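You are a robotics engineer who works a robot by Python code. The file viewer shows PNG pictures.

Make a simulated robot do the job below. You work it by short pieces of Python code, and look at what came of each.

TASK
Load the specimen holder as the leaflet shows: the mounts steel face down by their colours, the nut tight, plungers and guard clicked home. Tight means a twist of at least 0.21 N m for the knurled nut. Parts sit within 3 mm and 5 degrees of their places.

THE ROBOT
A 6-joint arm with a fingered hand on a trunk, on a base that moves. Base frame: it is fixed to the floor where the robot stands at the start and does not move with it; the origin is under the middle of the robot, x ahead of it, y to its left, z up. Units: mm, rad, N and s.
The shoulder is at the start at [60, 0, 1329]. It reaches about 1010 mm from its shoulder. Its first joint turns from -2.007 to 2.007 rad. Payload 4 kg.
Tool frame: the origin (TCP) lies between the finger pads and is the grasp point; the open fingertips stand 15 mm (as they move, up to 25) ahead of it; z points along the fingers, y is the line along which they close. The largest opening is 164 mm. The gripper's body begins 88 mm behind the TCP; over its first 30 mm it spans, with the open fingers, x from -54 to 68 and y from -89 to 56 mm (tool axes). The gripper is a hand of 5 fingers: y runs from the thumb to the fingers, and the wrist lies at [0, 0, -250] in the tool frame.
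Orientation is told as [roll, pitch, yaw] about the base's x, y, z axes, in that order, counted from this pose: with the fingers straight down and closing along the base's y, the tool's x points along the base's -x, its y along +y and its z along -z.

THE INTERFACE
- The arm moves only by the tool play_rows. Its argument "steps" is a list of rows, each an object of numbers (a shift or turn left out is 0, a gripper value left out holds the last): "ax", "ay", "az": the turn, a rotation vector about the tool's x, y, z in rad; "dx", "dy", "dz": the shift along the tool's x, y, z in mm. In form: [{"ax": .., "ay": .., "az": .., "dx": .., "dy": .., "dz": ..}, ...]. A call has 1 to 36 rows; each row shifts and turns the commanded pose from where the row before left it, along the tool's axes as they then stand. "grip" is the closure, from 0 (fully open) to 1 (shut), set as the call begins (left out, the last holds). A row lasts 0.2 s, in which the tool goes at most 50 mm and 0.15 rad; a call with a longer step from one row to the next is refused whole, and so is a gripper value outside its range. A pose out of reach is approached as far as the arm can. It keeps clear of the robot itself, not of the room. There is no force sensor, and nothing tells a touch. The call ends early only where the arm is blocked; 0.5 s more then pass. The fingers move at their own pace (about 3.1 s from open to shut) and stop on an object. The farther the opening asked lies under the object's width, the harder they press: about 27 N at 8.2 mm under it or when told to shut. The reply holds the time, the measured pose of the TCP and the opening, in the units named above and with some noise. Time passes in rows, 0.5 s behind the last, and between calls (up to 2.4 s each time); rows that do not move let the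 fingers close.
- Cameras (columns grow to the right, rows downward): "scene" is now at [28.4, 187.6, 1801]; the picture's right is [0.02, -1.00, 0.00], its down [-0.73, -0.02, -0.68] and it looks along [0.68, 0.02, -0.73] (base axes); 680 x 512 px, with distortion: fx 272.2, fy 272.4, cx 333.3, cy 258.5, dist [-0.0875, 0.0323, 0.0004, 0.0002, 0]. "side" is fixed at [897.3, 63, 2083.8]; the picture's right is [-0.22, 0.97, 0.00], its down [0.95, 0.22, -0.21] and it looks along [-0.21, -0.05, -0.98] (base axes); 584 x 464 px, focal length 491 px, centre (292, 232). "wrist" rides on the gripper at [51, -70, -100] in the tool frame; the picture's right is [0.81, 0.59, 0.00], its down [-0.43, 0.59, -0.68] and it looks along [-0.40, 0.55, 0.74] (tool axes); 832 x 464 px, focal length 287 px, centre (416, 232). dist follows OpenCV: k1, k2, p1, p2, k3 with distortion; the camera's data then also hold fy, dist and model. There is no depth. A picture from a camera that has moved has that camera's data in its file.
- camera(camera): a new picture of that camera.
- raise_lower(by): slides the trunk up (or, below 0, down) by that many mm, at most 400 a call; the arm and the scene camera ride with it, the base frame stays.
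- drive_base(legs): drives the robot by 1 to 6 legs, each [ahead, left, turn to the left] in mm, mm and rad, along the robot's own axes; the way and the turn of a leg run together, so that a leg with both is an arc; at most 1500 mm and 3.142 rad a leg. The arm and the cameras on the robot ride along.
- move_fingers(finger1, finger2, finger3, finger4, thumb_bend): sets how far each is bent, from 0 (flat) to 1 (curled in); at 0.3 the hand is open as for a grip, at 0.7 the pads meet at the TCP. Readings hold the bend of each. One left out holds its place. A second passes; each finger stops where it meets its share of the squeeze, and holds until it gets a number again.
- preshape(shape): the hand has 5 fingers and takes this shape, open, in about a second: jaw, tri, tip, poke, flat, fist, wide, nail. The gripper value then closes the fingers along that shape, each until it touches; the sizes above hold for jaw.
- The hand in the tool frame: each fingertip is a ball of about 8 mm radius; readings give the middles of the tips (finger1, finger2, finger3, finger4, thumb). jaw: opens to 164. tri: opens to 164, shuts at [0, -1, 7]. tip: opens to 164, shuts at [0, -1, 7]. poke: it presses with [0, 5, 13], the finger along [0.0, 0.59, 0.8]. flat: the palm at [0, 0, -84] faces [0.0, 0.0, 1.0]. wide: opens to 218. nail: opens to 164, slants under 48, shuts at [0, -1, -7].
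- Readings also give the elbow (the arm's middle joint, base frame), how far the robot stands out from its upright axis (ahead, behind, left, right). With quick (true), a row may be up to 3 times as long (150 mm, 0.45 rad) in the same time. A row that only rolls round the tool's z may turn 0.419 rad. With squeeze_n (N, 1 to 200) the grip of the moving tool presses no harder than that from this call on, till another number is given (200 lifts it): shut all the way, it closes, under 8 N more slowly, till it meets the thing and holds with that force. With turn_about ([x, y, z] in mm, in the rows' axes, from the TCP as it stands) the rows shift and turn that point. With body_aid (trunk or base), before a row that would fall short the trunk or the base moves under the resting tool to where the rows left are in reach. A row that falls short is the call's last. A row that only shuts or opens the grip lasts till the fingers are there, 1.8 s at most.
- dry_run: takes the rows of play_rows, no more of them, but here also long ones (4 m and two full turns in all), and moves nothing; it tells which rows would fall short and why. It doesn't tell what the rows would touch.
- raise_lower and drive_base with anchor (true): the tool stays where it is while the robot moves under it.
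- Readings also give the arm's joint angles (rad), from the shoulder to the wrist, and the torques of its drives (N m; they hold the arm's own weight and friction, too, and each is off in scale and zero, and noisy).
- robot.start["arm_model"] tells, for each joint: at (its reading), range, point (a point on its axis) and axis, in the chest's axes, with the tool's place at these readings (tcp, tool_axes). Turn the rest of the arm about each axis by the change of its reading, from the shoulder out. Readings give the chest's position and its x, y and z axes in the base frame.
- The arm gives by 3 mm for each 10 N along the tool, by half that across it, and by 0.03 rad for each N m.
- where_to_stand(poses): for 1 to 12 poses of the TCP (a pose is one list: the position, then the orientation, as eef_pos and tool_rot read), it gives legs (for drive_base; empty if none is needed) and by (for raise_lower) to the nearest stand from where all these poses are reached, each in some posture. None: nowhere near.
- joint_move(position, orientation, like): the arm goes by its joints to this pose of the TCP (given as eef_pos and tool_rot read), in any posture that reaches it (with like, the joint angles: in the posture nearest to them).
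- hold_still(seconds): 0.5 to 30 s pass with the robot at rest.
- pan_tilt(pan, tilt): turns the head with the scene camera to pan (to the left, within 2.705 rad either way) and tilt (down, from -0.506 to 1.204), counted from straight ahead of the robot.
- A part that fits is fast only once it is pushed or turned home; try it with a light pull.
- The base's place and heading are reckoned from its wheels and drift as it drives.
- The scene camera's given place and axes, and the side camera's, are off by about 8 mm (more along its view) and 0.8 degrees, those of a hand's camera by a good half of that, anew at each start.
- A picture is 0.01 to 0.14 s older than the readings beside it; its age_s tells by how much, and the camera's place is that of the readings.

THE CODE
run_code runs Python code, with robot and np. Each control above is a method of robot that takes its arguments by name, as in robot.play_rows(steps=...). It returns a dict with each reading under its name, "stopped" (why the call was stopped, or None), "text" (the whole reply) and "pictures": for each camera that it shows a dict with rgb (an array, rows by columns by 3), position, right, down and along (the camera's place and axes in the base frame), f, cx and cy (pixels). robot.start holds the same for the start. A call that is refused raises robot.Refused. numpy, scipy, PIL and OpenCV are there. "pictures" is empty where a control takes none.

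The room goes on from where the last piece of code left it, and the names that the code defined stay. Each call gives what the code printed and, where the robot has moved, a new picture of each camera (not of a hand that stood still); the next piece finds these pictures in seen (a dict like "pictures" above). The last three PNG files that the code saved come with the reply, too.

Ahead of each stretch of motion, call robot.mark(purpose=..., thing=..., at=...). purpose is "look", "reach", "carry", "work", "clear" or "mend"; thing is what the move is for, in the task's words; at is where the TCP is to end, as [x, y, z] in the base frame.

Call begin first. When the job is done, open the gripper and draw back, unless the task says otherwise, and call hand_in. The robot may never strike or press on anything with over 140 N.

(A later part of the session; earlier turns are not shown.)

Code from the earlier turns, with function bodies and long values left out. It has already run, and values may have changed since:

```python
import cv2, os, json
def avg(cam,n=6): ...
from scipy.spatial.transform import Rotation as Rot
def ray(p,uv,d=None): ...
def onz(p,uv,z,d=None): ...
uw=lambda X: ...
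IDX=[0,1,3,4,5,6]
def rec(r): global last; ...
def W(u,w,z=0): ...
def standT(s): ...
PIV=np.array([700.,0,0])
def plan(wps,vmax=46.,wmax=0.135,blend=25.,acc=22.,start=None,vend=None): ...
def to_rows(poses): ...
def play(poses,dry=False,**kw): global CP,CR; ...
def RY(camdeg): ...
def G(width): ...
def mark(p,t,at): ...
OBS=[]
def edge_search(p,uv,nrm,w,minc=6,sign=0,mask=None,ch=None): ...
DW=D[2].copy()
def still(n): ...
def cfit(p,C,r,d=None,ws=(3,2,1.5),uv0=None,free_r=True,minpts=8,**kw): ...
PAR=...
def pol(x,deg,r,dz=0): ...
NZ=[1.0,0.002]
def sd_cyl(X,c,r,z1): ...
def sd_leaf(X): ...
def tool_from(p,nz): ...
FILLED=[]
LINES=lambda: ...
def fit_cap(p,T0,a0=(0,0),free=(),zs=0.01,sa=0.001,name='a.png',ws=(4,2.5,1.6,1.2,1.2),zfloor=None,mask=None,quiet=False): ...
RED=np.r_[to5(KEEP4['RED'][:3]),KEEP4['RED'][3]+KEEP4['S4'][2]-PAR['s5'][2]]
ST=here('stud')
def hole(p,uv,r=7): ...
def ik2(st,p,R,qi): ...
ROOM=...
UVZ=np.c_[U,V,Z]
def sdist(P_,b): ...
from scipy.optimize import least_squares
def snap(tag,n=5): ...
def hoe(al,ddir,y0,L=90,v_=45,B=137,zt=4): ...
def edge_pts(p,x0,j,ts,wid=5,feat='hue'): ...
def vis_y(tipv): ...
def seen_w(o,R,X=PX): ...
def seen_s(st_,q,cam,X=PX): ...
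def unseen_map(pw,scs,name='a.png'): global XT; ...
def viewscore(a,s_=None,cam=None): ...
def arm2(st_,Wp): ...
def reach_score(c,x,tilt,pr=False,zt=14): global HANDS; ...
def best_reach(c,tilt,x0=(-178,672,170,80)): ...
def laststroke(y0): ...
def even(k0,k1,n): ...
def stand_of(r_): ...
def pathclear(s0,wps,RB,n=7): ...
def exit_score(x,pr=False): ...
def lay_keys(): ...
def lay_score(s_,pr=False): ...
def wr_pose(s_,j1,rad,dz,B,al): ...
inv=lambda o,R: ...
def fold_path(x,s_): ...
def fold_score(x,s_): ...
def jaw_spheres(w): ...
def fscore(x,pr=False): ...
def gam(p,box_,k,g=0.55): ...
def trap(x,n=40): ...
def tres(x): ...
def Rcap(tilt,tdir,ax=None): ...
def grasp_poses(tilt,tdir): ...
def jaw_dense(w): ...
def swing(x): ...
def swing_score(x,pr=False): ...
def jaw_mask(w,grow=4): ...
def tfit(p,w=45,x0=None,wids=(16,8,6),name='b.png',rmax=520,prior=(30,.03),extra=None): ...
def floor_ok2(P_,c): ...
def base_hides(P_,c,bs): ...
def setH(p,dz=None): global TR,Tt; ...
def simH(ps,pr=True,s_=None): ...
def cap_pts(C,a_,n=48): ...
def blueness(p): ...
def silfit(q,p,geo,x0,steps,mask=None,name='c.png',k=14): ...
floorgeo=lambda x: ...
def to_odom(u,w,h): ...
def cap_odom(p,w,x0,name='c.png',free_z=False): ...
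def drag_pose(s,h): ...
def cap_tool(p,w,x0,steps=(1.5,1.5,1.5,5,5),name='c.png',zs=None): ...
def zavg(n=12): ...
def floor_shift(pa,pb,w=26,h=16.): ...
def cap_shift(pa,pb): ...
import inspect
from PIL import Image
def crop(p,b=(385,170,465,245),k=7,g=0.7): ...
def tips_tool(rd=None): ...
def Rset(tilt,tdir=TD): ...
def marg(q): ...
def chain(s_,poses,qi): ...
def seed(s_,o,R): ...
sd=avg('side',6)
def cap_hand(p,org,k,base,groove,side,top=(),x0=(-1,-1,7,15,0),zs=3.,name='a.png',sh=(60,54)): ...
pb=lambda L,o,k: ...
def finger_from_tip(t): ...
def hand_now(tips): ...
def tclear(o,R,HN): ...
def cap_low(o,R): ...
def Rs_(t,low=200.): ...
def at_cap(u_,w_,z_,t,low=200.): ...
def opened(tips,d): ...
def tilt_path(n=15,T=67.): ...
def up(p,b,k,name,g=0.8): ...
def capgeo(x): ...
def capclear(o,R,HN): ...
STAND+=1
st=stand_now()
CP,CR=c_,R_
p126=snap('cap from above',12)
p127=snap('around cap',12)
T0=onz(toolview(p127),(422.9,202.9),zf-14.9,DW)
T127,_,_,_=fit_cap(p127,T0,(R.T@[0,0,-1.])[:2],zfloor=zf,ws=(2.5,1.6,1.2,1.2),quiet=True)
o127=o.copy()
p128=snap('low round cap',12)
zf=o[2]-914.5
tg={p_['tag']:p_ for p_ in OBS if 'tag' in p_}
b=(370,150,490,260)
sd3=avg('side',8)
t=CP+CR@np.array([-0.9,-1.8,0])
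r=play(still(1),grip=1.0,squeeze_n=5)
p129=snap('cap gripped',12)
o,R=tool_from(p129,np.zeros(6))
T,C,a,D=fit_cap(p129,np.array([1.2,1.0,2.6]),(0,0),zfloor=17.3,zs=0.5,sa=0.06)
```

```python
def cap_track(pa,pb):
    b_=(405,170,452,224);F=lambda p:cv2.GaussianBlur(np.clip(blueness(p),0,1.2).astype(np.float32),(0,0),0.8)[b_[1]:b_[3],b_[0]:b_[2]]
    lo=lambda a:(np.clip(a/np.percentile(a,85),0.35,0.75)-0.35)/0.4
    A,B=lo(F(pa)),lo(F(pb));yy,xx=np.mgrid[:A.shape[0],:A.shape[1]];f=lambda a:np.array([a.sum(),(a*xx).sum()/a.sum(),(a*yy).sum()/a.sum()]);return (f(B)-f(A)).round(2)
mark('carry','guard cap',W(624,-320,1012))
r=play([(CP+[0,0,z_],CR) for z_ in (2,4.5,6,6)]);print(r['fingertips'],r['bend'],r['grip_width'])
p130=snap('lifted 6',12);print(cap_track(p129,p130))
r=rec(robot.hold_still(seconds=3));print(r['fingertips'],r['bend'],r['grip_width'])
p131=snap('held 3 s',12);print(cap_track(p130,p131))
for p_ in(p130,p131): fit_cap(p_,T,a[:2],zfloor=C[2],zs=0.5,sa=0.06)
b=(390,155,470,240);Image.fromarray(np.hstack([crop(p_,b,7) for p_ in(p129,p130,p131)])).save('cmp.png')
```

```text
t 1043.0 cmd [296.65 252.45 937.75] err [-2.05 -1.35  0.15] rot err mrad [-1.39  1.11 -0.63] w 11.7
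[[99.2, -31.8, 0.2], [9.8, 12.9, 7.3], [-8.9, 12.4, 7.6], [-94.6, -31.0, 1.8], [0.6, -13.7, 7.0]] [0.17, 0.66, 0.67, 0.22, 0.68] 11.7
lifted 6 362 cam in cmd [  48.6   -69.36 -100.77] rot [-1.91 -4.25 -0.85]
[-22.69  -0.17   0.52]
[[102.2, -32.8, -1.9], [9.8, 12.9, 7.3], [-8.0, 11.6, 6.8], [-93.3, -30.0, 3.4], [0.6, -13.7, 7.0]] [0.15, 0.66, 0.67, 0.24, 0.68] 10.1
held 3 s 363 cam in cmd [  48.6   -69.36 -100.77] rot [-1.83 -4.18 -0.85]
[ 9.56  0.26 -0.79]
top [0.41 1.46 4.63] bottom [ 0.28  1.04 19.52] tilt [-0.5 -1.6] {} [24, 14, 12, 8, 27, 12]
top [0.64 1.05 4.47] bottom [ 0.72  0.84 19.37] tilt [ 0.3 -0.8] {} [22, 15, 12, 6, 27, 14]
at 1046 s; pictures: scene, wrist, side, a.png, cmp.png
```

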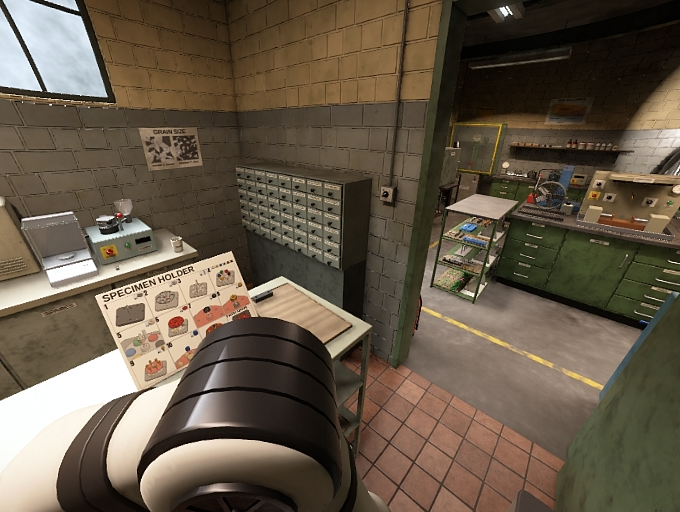

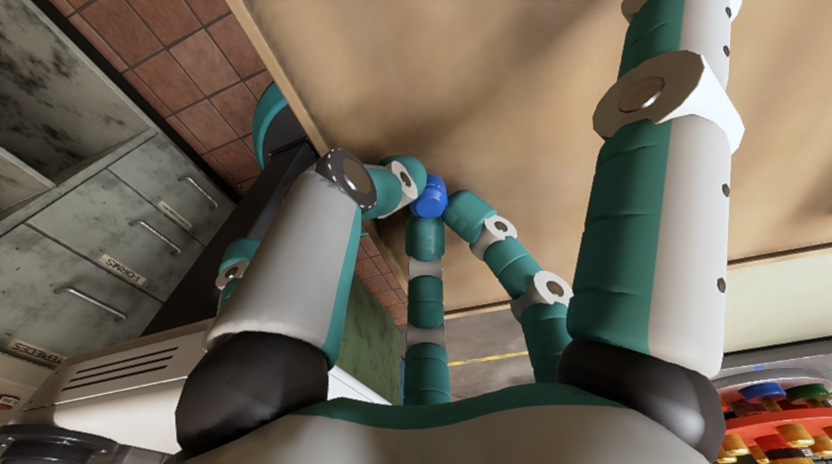

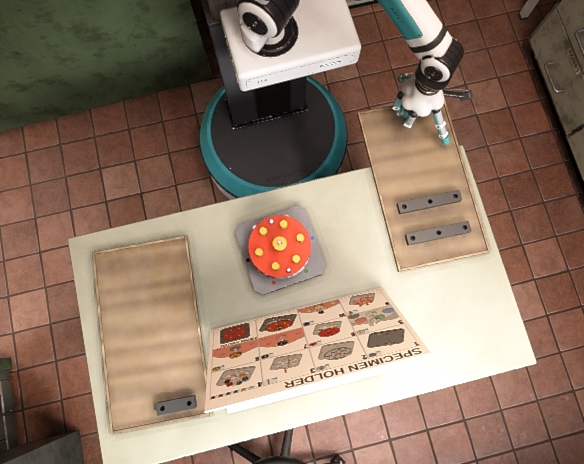

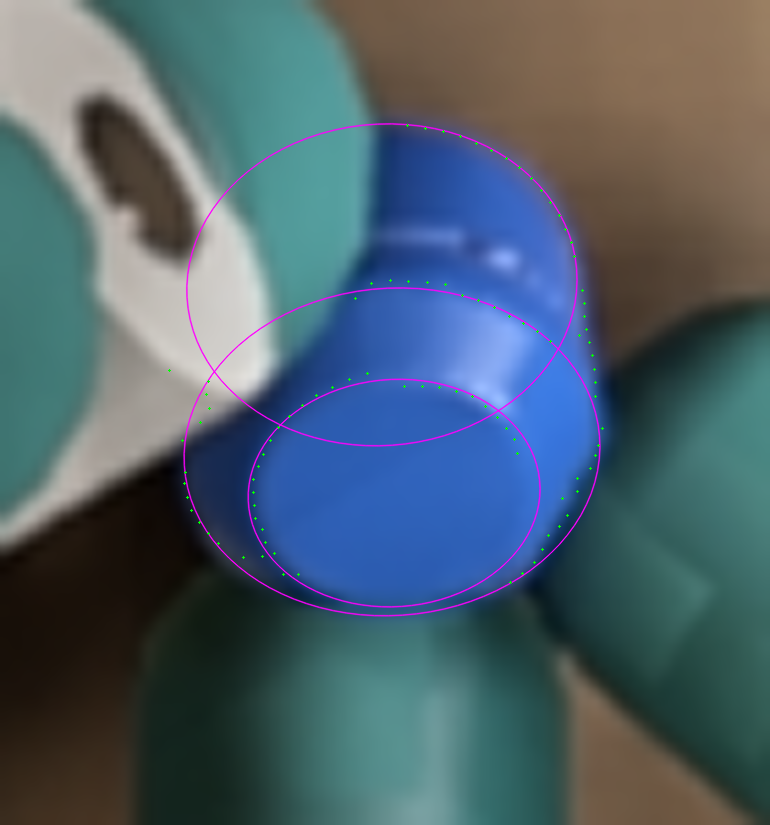

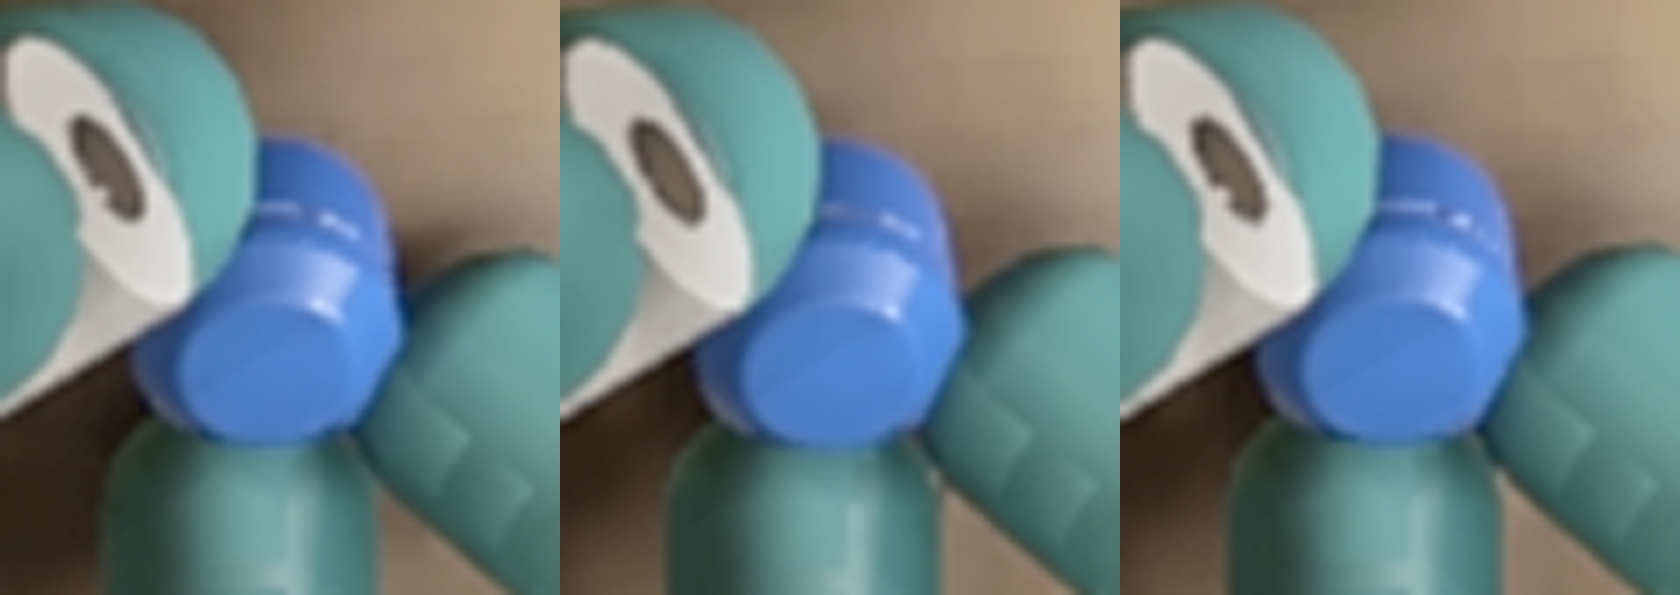

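```python
def reg(pa,pb,b_):
    F=lambda p:cv2.GaussianBlur(p['rgb'].astype(np.float32),(0,0),0.8)
    A,B=F(pa),F(pb);yy,xx=np.mgrid[b_[1]:b_[3],b_[0]:b_[2]].astype(np.float32)
    from scipy.ndimage import map_coordinates as mc
    ch=lambda I:(I[...,2]-I[...,1])/(I.sum(2)+30)
    out=[]
    for f in (ch,lambda I:np.log(I.sum(2)+20)):
        a_,b2=f(A),f(B);a0=a_[b_[1]:b_[3],b_[0]:b_[2]]
        def res(x):
            v=mc(b2,[yy+x[1],xx+x[0]],order=3);return ((v-v.mean())/v.std()-(a0-a0.mean())/a0.std()).ravel()
        out.append(least_squares(res,[0.01,0.01],x_scale=1,diff_step=None).x.round(2))
    return out
PARTS={'cap':(412,190,448,220),'thumb':(394,165,418,198),'f2':(452,205,500,240),'f3':(404,235,446,280),'palm':(380,395,470,415)}
def track(pa,pb): print({k:reg(pa,pb,b_)[0 if k=='cap' else 1].tolist() for k,b_ in PARTS.items()})
r=rec(robot.hold_still(seconds=3));print(r['fingertips'],r['bend'],r['grip_width'])
p132=snap('held 6 s',12)
track(p129,p130);track(p130,p131);track(p131,p132);print(cap_track(p131,p132))
Image.fromarray(np.hstack([crop(p_,b,7) for p_ in(p130,p131,p132)])).save('cmp.png')
```

```text
[[102.2, -32.8, -1.9], [10.4, 12.8, 7.8], [-8.0, 11.6, 6.8], [-93.3, -30.0, 3.4], [0.6, -13.7, 7.0]] [0.15, 0.66, 0.67, 0.24, 0.68] 11.1
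held 6 s 364 cam in cmd [  48.6   -69.36 -100.77] rot [-1.85 -4.14 -0.85]
{'cap': [-0.02, 0.53], 'thumb': [-0.05, 0.42], 'f2': [0.46, -0.48], 'f3': [0.4, 0.62], 'palm': [0.87, -0.15]}
{'cap': [0.23, -0.68], 'thumb': [0.24, -0.27], 'f2': [0.18, -0.22], 'f3': [0.23, -0.77], 'palm': [0.07, 0.01]}
{'cap': [-0.04, 0.52], 'thumb': [-0.13, 0.22], 'f2': [-0.27, -0.28], 'f3': [0.2, 0.81], 'palm': [0.04, 0.0]}
[-2.99 -0.11  0.7 ]
at 1049 s; pictures: scene, wrist, side, cmp.png
```

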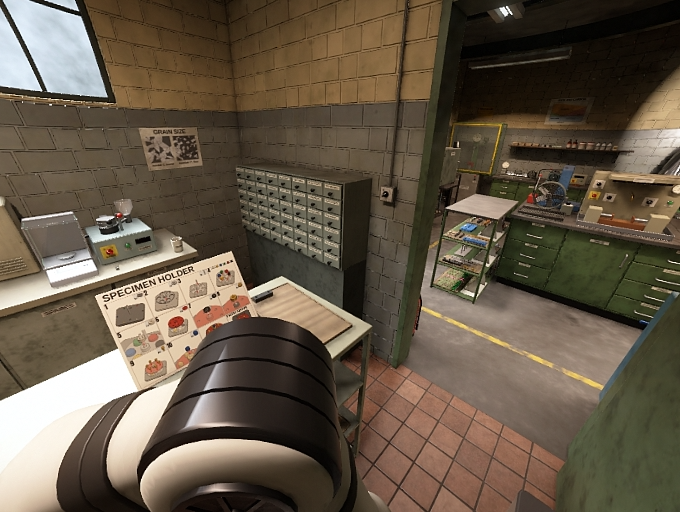

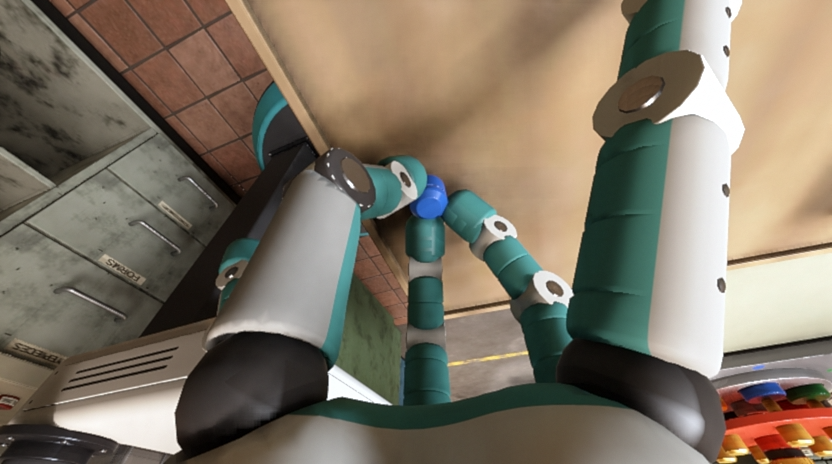

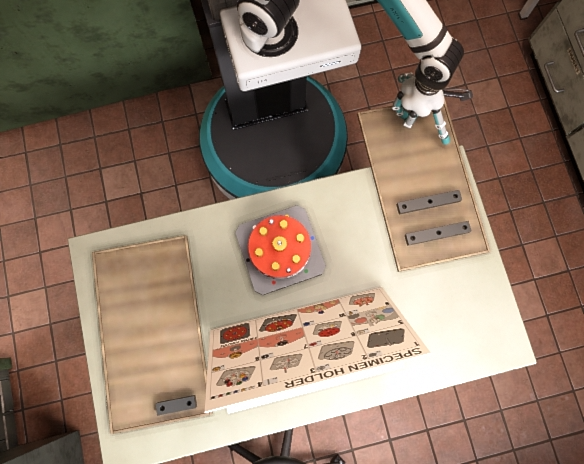

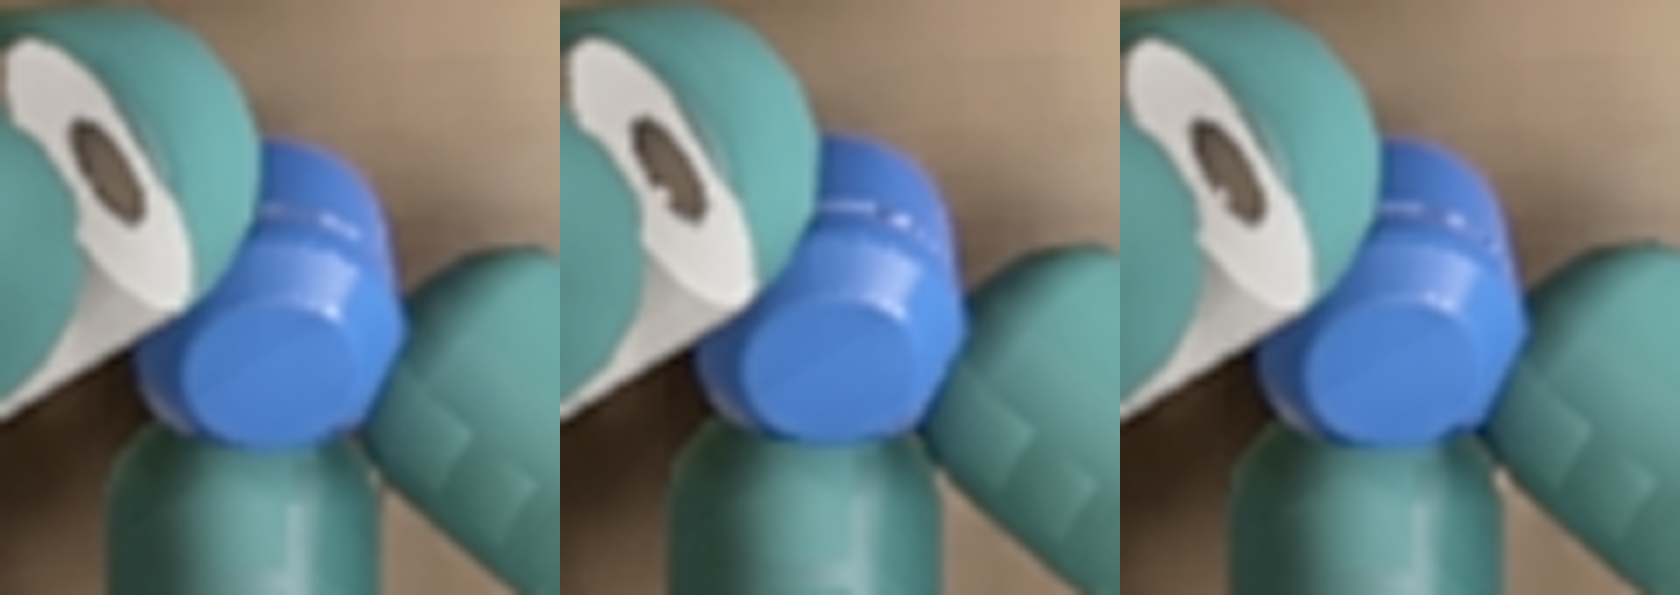

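```python
up(p126,(690,290,832,464),6,'a.png');up(p126,(385,235,545,300),7,'b.png')
cr=uw(onz(p126,(419.5,283.5),918.5,DW));print('rear right corner',cr)
A=np.array([uw(onz(p126,u_,918.5,DW)) for u_ in [(419.5,283.5),(560,254.5),(737,217.5),(830,198)]]);print(A.round(1),np.degrees(np.arctan(np.polyfit(A[:,0],A[:,1],1)[0])))
c,d=ray(p126,(781,446),DW);print('stud ray',uw(c),uw(d),[uw(c+d*(w_-uw(c)[1])/uw(d)[1]).round(1).tolist() for w_ in(-330,-320,-310,-300)])
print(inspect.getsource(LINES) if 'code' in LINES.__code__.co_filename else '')
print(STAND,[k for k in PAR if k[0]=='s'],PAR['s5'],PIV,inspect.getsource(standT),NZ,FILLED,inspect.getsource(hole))
```

```text
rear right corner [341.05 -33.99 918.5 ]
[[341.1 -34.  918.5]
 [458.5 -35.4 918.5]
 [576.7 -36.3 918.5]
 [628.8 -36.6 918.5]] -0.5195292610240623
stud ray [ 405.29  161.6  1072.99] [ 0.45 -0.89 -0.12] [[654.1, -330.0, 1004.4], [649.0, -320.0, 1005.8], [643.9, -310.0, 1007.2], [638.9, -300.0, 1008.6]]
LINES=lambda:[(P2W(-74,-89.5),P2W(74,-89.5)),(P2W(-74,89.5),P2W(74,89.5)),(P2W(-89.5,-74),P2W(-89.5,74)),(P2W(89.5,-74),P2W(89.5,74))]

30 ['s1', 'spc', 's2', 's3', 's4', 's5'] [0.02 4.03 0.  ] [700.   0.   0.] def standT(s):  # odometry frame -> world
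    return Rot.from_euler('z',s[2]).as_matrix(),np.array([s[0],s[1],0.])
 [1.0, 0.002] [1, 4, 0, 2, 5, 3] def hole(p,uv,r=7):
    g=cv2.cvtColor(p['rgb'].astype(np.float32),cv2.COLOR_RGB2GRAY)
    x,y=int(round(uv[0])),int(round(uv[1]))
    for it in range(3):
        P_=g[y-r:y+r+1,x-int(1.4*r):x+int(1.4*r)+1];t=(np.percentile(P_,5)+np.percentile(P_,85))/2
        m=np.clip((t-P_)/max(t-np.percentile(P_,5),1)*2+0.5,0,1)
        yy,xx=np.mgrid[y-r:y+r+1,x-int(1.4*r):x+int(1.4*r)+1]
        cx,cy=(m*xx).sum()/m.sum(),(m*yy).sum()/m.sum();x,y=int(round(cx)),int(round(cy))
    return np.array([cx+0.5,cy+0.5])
at 1049 s; pictures: a.png, b.png
```

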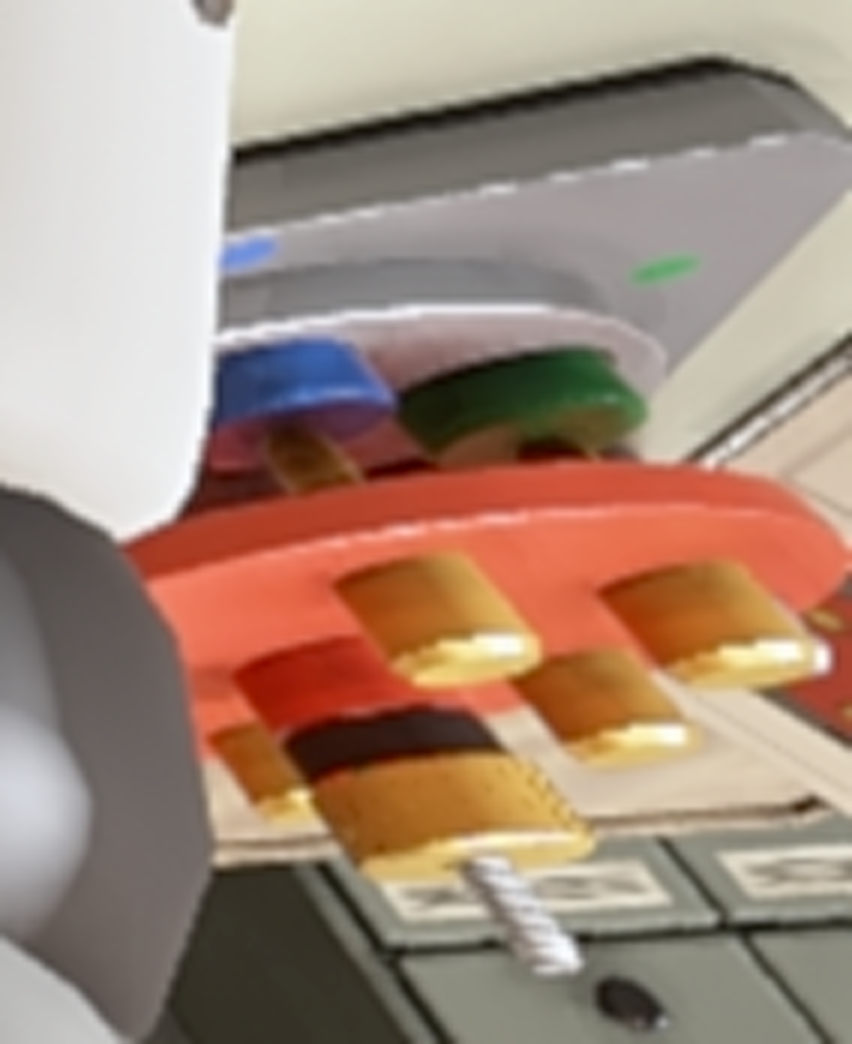

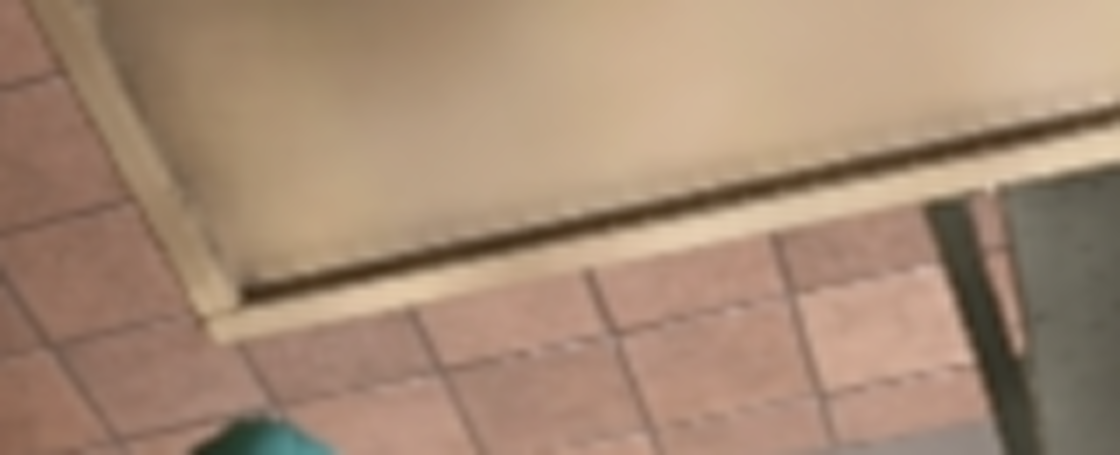

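```python
STO=W(646,-309,1011);DY=2.0
R1=RY(160.)
ps=plan([(CP+[0,0,22],CR,18),(W(520,0,1000),RY(105),70),(W(600,-200,1058),RY(148),60),(W(646,-309,1056),R1,12),(W(646,-309,1049),R1)],vmax=36,acc=11,vend=8)
def to_tab(o,R):
    M=Rot.from_rotvec([0,0,-np.radians(DY)]).as_matrix();return M@(o-STO)+ST,M@R
HT=hand_now(last['fingertips']);q=np.array(last['joint angles'])
def asm_clear(o,R,HT):
    o,R=to_tab(o,R);S,N=HT;X=o+np.vstack([S[:,:3],[[0,0,11]]])@R.T;rr=np.r_[S[:,3],12];z_=RED[2]-0.5
    d={'leaf':sd_leaf(X),'stud':sd_cyl(X,RED,4,z_+47.8),'nut':sd_cyl(X,RED,16.6,z_+32.8),'heads':sd_cyl(X,RED,73,z_+14.2),'tray':sdist(X@UVZ,ROOM['tray']),'racks':sdist(X@UVZ,(np.array([580,-30,900]),np.array([700,160,932])))}
    return {k:round(float((v-rr).min())) for k,v in d.items()}
for o,R in ps:
    q,e=ik2(st,o,R,q);print(uw(o).round(),np.degrees(q[IDX]).round(),asm_clear(o,R,HT))
print(robot.dry_run(steps=to_rows(ps))['text'].split('fingertips')[0])
```

```text
[379.  91. 945.] [-44.   7. 123.  -0.  50. 120.] {'leaf': 371, 'stud': 422, 'nut': 409, 'heads': 353, 'tray': 2, 'racks': 112}
[385.  87. 960.] [-43.   6. 122.  -0.  52. 118.] {'leaf': 371, 'stud': 415, 'nut': 403, 'heads': 347, 'tray': 17, 'racks': 110}
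[408.  72. 968.] [-39.   6. 120.  -0.  54. 109.] {'leaf': 355, 'stud': 393, 'nut': 381, 'heads': 325, 'tray': 25, 'racks': 97}
[436.  54. 976.] [-35.   7. 118.  -0.  55.  97.] {'leaf': 328, 'stud': 367, 'nut': 355, 'heads': 300, 'tray': 33, 'racks': 84}
[465.  36. 984.] [-31.   8. 115.  -0.  57.  86.] {'leaf': 303, 'stud': 334, 'nut': 322, 'heads': 268, 'tray': 41, 'racks': 74}
[491.  15. 993.] [-27.   9. 112.   0.  59.  75.] {'leaf': 279, 'stud': 301, 'nut': 290, 'heads': 237, 'tray': 50, 'racks': 70}
[ 514.   -9. 1002.] [-23.  10. 110.   0.  60.  64.] {'leaf': 258, 'stud': 268, 'nut': 258, 'heads': 207, 'tray': 59, 'racks': 72}
[ 533.  -37. 1011.] [-19.  10. 108.   0.  62.  53.] {'leaf': 241, 'stud': 236, 'nut': 227, 'heads': 178, 'tray': 68, 'racks': 76}
[ 547.  -68. 1020.] [-15.  10. 107.   0.  63.  42.] {'leaf': 230, 'stud': 205, 'nut': 197, 'heads': 153, 'tray': 77, 'racks': 87}
[ 560.  -99. 1029.] [-11.  10. 106.  -0.  64.  32.] {'leaf': 224, 'stud': 177, 'nut': 170, 'heads': 122, 'tray': 94, 'racks': 95}
[ 572. -130. 1038.] [ -7.  10. 104.  -0.  66.  21.] {'leaf': 220, 'stud': 143, 'nut': 134, 'heads': 90, 'tray': 112, 'racks': 105}
[ 584. -161. 1046.] [ -3.  11. 102.  -0.  67.  10.] {'leaf': 216, 'stud': 106, 'nut': 100, 'heads': 69, 'tray': 120, 'racks': 118}
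[ 597. -193. 1053.] [ 1. 12. 99. -0. 69. -0.] {'leaf': 210, 'stud': 75, 'nut': 73, 'heads': 64, 'tray': 131, 'racks': 137}
[ 610. -225. 1056.] [ 4. 14. 96. -0. 70. -8.] {'leaf': 202, 'stud': 58, 'nut': 61, 'heads': 58, 'tray': 147, 'racks': 159}
[ 624. -257. 1057.] [  8.  17.  93.  -0.  71. -15.] {'leaf': 191, 'stud': 50, 'nut': 52, 'heads': 56, 'tray': 166, 'racks': 183}
[ 634. -282. 1057.] [ 10.  19.  90.  -0.  71. -20.] {'leaf': 182, 'stud': 31, 'nut': 39, 'heads': 56, 'tray': 183, 'racks': 203}
[ 642. -299. 1056.] [ 12.  20.  88.  -0.  72. -24.] {'leaf': 175, 'stud': 23, 'nut': 37, 'heads': 56, 'tray': 197, 'racks': 219}
[ 646. -309. 1053.] [ 13.  21.  87.  -0.  72. -26.] {'leaf': 170, 'stud': 19, 'nut': 34, 'heads': 52, 'tray': 203, 'racks': 226}
[ 646. -309. 1049.] [ 13.  22.  87.  -0.  71. -26.] {'leaf': 168, 'stud': 15, 'nut': 30, 'heads': 48, 'tray': 201, 'racks': 224}
every row is in reach
at 1049 s; pictures: scene, wrist, side
```

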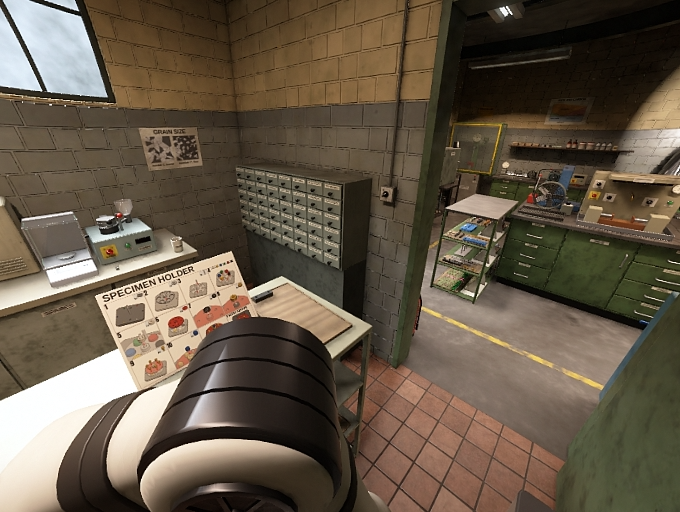

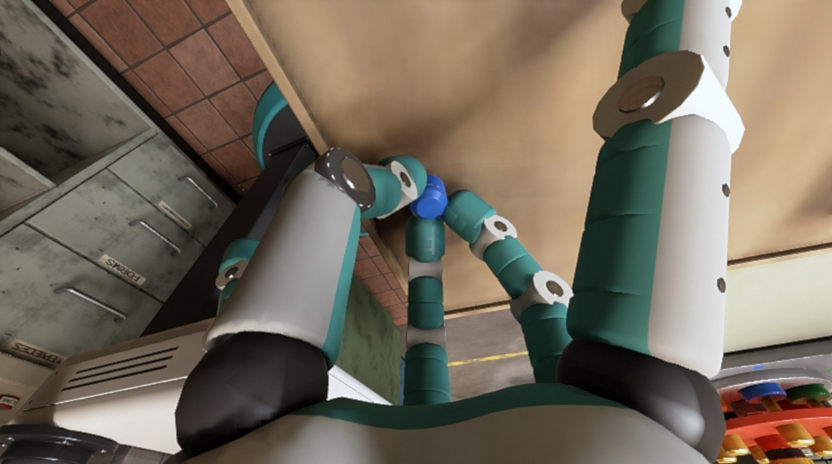

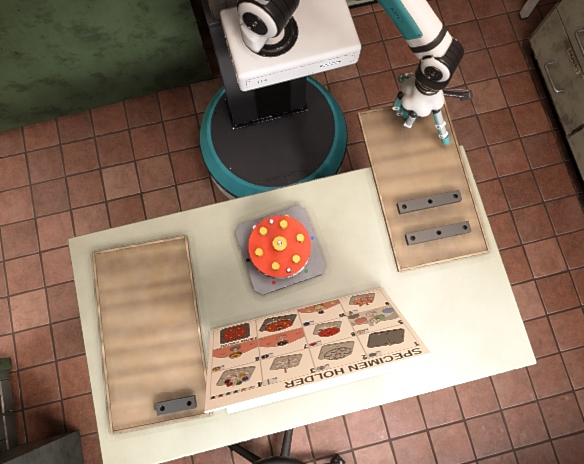

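```python
ps=plan([(CP+[0,0,14],CR,12),(W(505,5,958),RY(118))],vmax=34,acc=11,vend=12)
print(min(min(asm_clear(o,R,HT).values()) for o,R in ps[1:]),len(ps))
mark('carry','guard cap',STO+[0,0,3])
r=play(ps);print(r['fingertips'],r['grip_width'])
p133=snap('mid carry',8);track(p132,p133)
Image.fromarray(np.hstack([crop(p_,b,7) for p_ in(p132,p133)])).save('cmp.png')
```

```text
9 10
t 1051.4 cmd [448.24 232.66 958.  ] err [-1.04 -0.06 -0.4 ] rot err mrad [1.97 2.03 1.5 ] w 9.9
[[102.2, -32.8, -1.9], [9.6, 13.2, 6.9], [-8.0, 11.6, 6.8], [-93.3, -30.0, 3.4], [-0.4, -13.9, 8.3]] 9.9
mid carry 365 cam in cmd [  50.08  -69.44 -100.7 ] rot [ 0.33 -1.12 -1.88]
{'cap': [-0.76, 0.77], 'thumb': [0.36, 0.02], 'f2': [-0.67, -0.89], 'f3': [2.26, -0.48], 'palm': [1.39, 0.61]}
at 1051 s; pictures: scene, wrist, side, cmp.png
```

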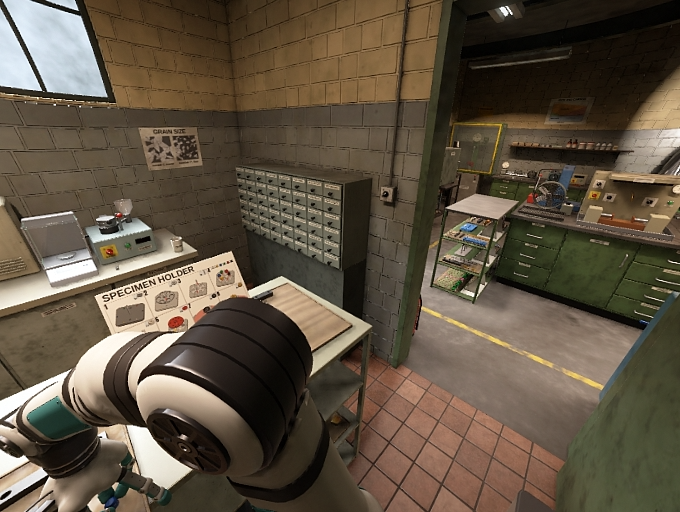

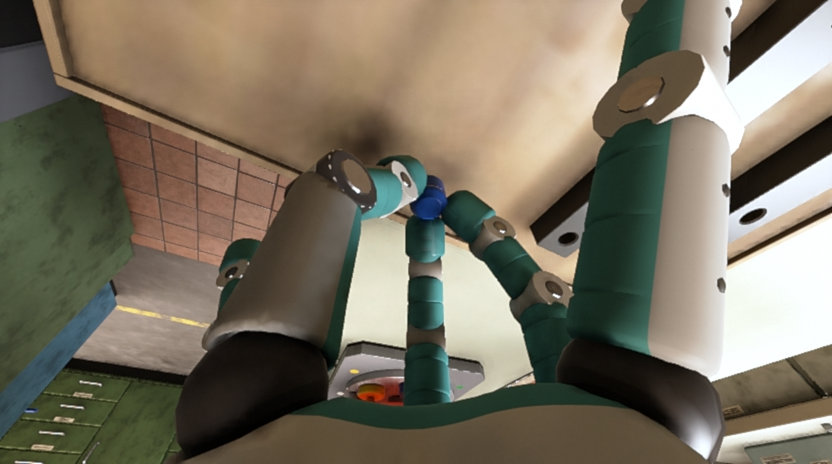

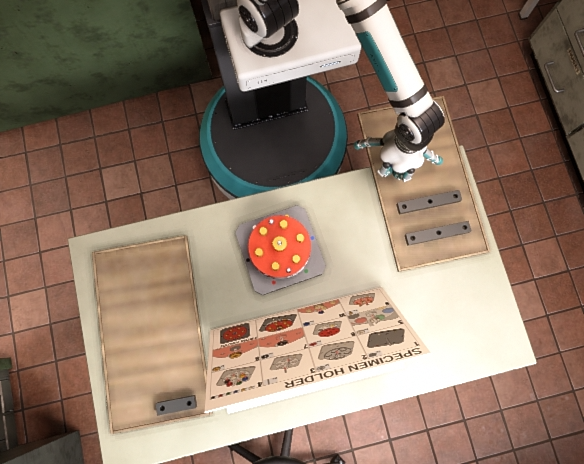

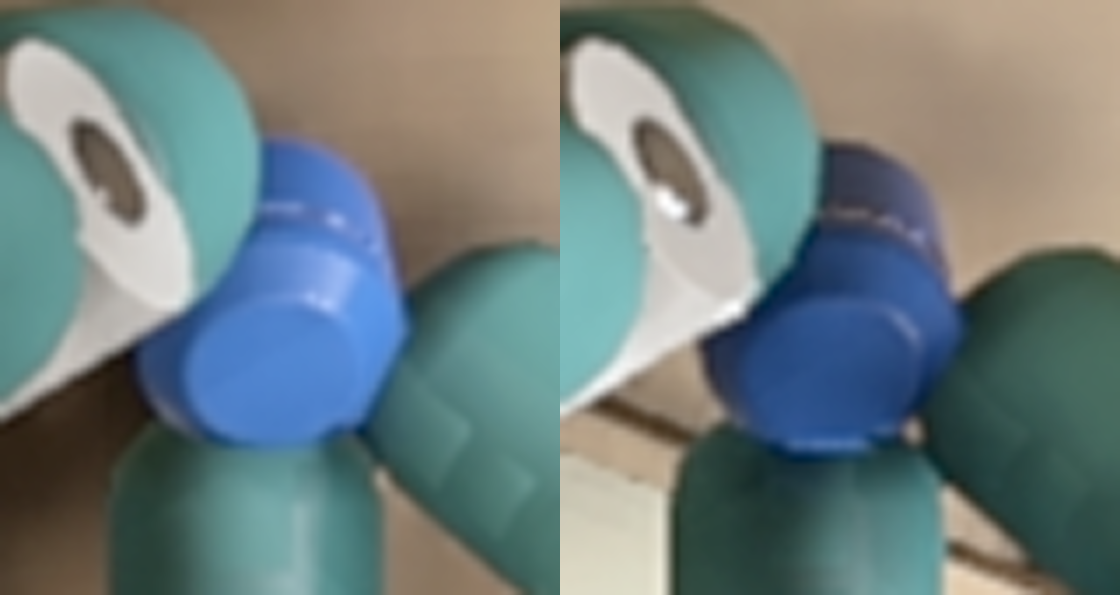

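```python
ps=plan([(W(545,-85,1015),RY(133),70),(W(600,-200,1056),RY(150),60),(W(646,-309,1055),R1,12),(W(646,-309,1049),R1)],vmax=36,acc=11,vend=8)
print([min(asm_clear(o,R,HT).values()) for o,R in ps])
t_=robot.dry_run(steps=to_rows(ps))['text'];assert t_.startswith('every')
mark('carry','guard cap',STO+[0,0,3])
r=play(ps);print(r['fingertips'],r['grip_width'],r['joint torques'])
p134=snap('over stud',14);track(p133,p134)
up(p134,(320,70,540,270),5,'a.png')
Image.fromarray(np.hstack([crop(p_,b,7) for p_ in(p133,p134)])).save('cmp.png')
```

```text
[19, 28, 43, 60, 82, 83, 64, 60, 56, 51, 31, 22, 19, 15]
t 1055.1 cmd [ 715.91   16.26 1049.  ] err [-0.81 -0.56 -0.8 ] rot err mrad [-3.61 -1.99 -0.54] w 11.0
[[102.2, -32.8, -1.9], [9.0, 12.8, 6.8], [-8.1, 11.7, 7.3], [-93.3, -30.0, 3.4], [0.1, -13.8, 7.2]] 11.0 [0.48, -19.41, 0.98, -10.35, -0.1, 0.02, 0.04]
over stud 366 cam in cmd [ 50.11 -71.41 -99.7 ] rot [ 1.64 -7.04  1.07]
{'cap': [-0.2, 1.38], 'thumb': [-0.61, -0.83], 'f2': [0.77, -0.2], 'f3': [-0.84, 0.37], 'palm': [9.53, -2.45]}
at 1055 s; pictures: scene, wrist, side, a.png, cmp.png
```

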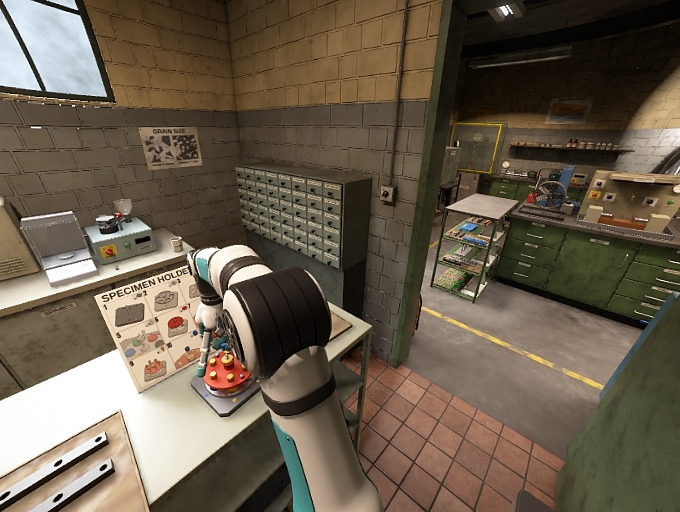

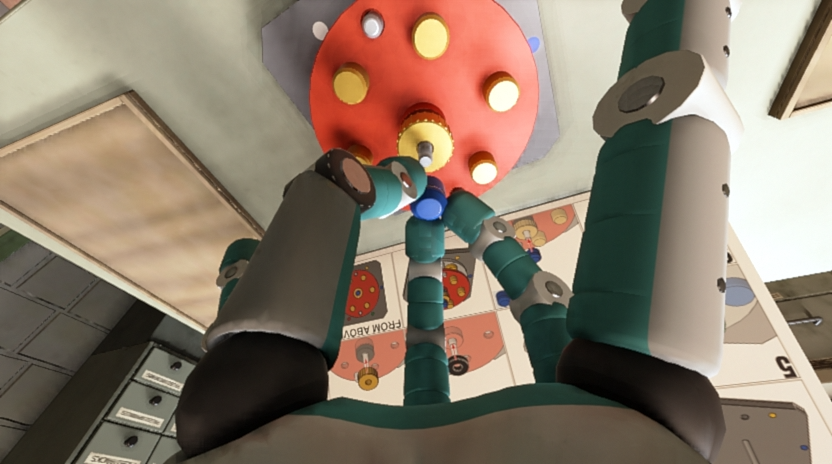

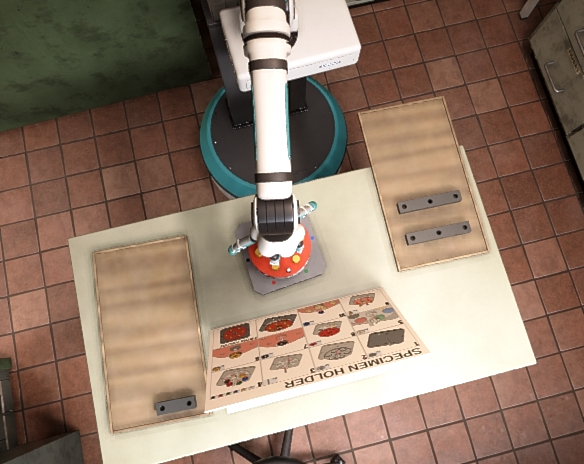

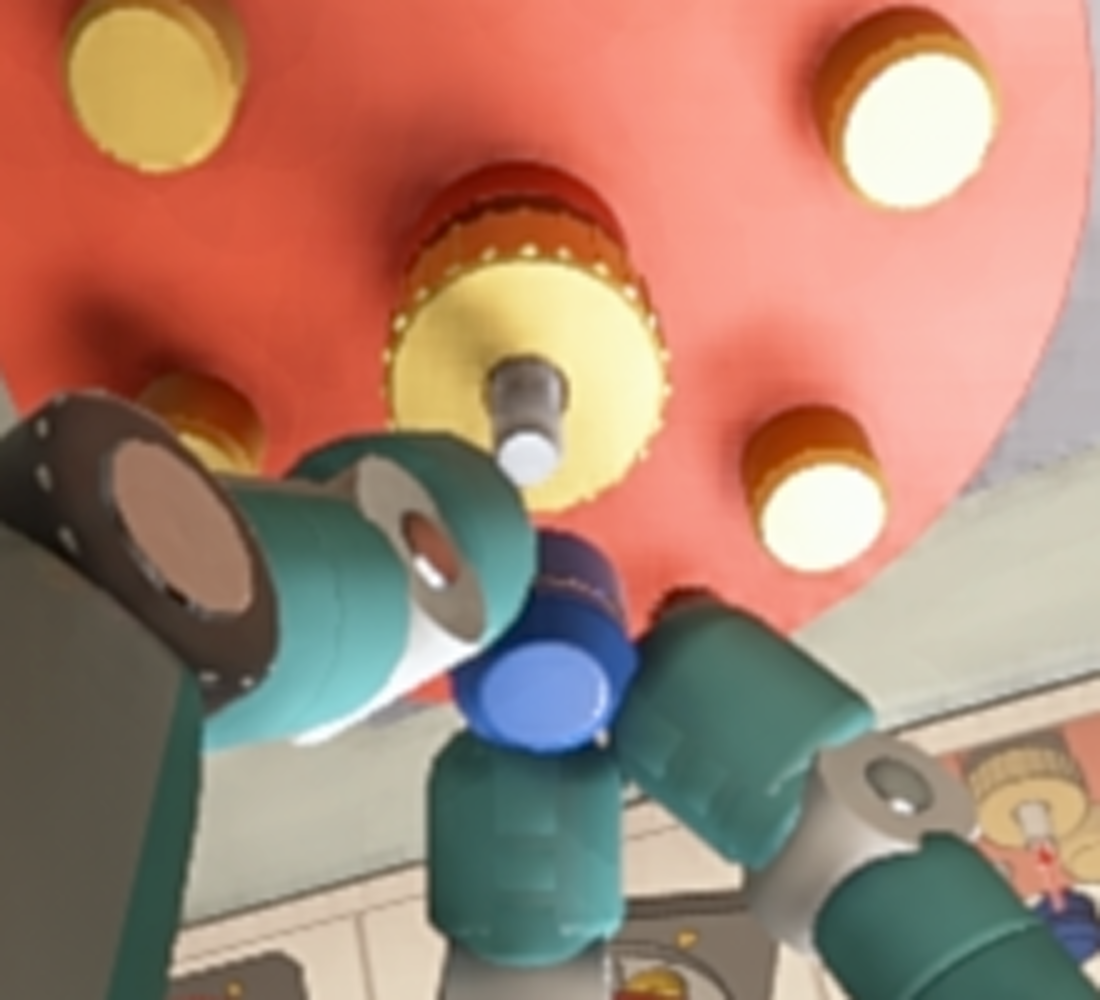

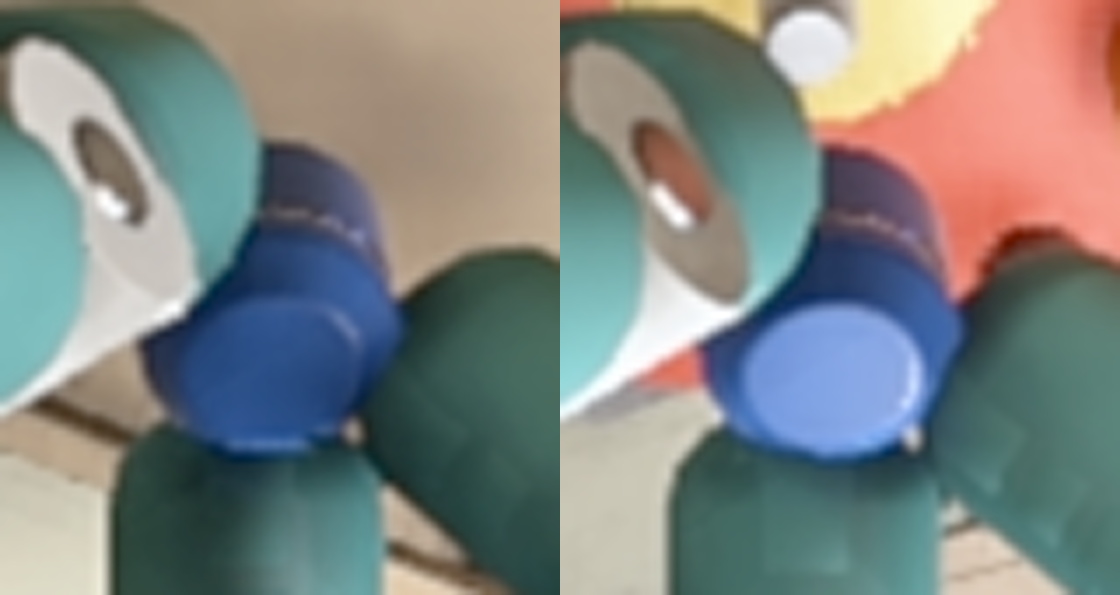

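```python
for k,p_ in (('first grip',tg['cap_grip']),('first down',tg['cap_down']),('p133',p133),('p134',p134)):
    print(k);T,C,a,D=fit_cap(p_,np.array([0.9,1.0,3.]),(0,0),zfloor=18.,zs=5,sa=0.06,name='a.png')
b2=(400,165,460,230)
Image.fromarray(np.hstack([crop(p_,b2,13,0.9) for p_ in(tg['cap_grip'],p134)])).save('cmp.png')
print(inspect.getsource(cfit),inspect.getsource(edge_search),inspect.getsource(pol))
up(p134,(290,0,560,200),5,'b.png',1.0)
```

```text
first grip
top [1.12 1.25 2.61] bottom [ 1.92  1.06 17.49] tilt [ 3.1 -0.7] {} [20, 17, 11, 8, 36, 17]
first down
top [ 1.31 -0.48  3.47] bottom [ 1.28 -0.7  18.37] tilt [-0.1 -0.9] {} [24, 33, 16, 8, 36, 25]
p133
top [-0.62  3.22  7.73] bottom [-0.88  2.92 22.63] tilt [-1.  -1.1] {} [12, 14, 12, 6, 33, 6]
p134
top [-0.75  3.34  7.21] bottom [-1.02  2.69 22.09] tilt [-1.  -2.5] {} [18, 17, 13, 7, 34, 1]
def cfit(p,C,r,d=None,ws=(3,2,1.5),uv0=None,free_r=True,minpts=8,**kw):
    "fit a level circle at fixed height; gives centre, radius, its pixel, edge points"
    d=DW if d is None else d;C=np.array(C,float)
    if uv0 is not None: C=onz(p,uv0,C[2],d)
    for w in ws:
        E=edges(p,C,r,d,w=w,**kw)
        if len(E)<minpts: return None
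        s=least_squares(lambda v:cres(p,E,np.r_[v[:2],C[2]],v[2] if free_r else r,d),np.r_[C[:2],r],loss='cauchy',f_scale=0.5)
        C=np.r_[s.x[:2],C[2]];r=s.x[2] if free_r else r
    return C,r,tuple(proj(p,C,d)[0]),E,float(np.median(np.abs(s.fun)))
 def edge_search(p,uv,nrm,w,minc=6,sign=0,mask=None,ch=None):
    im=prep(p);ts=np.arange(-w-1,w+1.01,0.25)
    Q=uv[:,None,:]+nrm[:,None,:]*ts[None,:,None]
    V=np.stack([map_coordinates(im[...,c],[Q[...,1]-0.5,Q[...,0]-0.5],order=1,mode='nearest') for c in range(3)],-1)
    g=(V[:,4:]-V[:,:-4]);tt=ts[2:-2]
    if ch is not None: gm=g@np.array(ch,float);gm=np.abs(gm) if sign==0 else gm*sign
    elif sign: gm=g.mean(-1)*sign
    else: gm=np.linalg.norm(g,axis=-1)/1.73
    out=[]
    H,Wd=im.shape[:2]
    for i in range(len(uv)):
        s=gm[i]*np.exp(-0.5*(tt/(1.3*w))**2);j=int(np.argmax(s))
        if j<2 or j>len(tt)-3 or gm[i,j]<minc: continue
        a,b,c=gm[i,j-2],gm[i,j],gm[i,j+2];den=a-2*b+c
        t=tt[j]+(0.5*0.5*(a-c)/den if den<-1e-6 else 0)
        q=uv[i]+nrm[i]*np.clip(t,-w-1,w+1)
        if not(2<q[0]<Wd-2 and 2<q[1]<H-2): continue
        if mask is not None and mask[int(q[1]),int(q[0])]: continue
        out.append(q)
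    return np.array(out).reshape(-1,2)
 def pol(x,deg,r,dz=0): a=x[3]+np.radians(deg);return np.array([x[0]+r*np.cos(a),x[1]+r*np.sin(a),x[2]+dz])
at 1055 s; pictures: a.png, cmp.png, b.png
```

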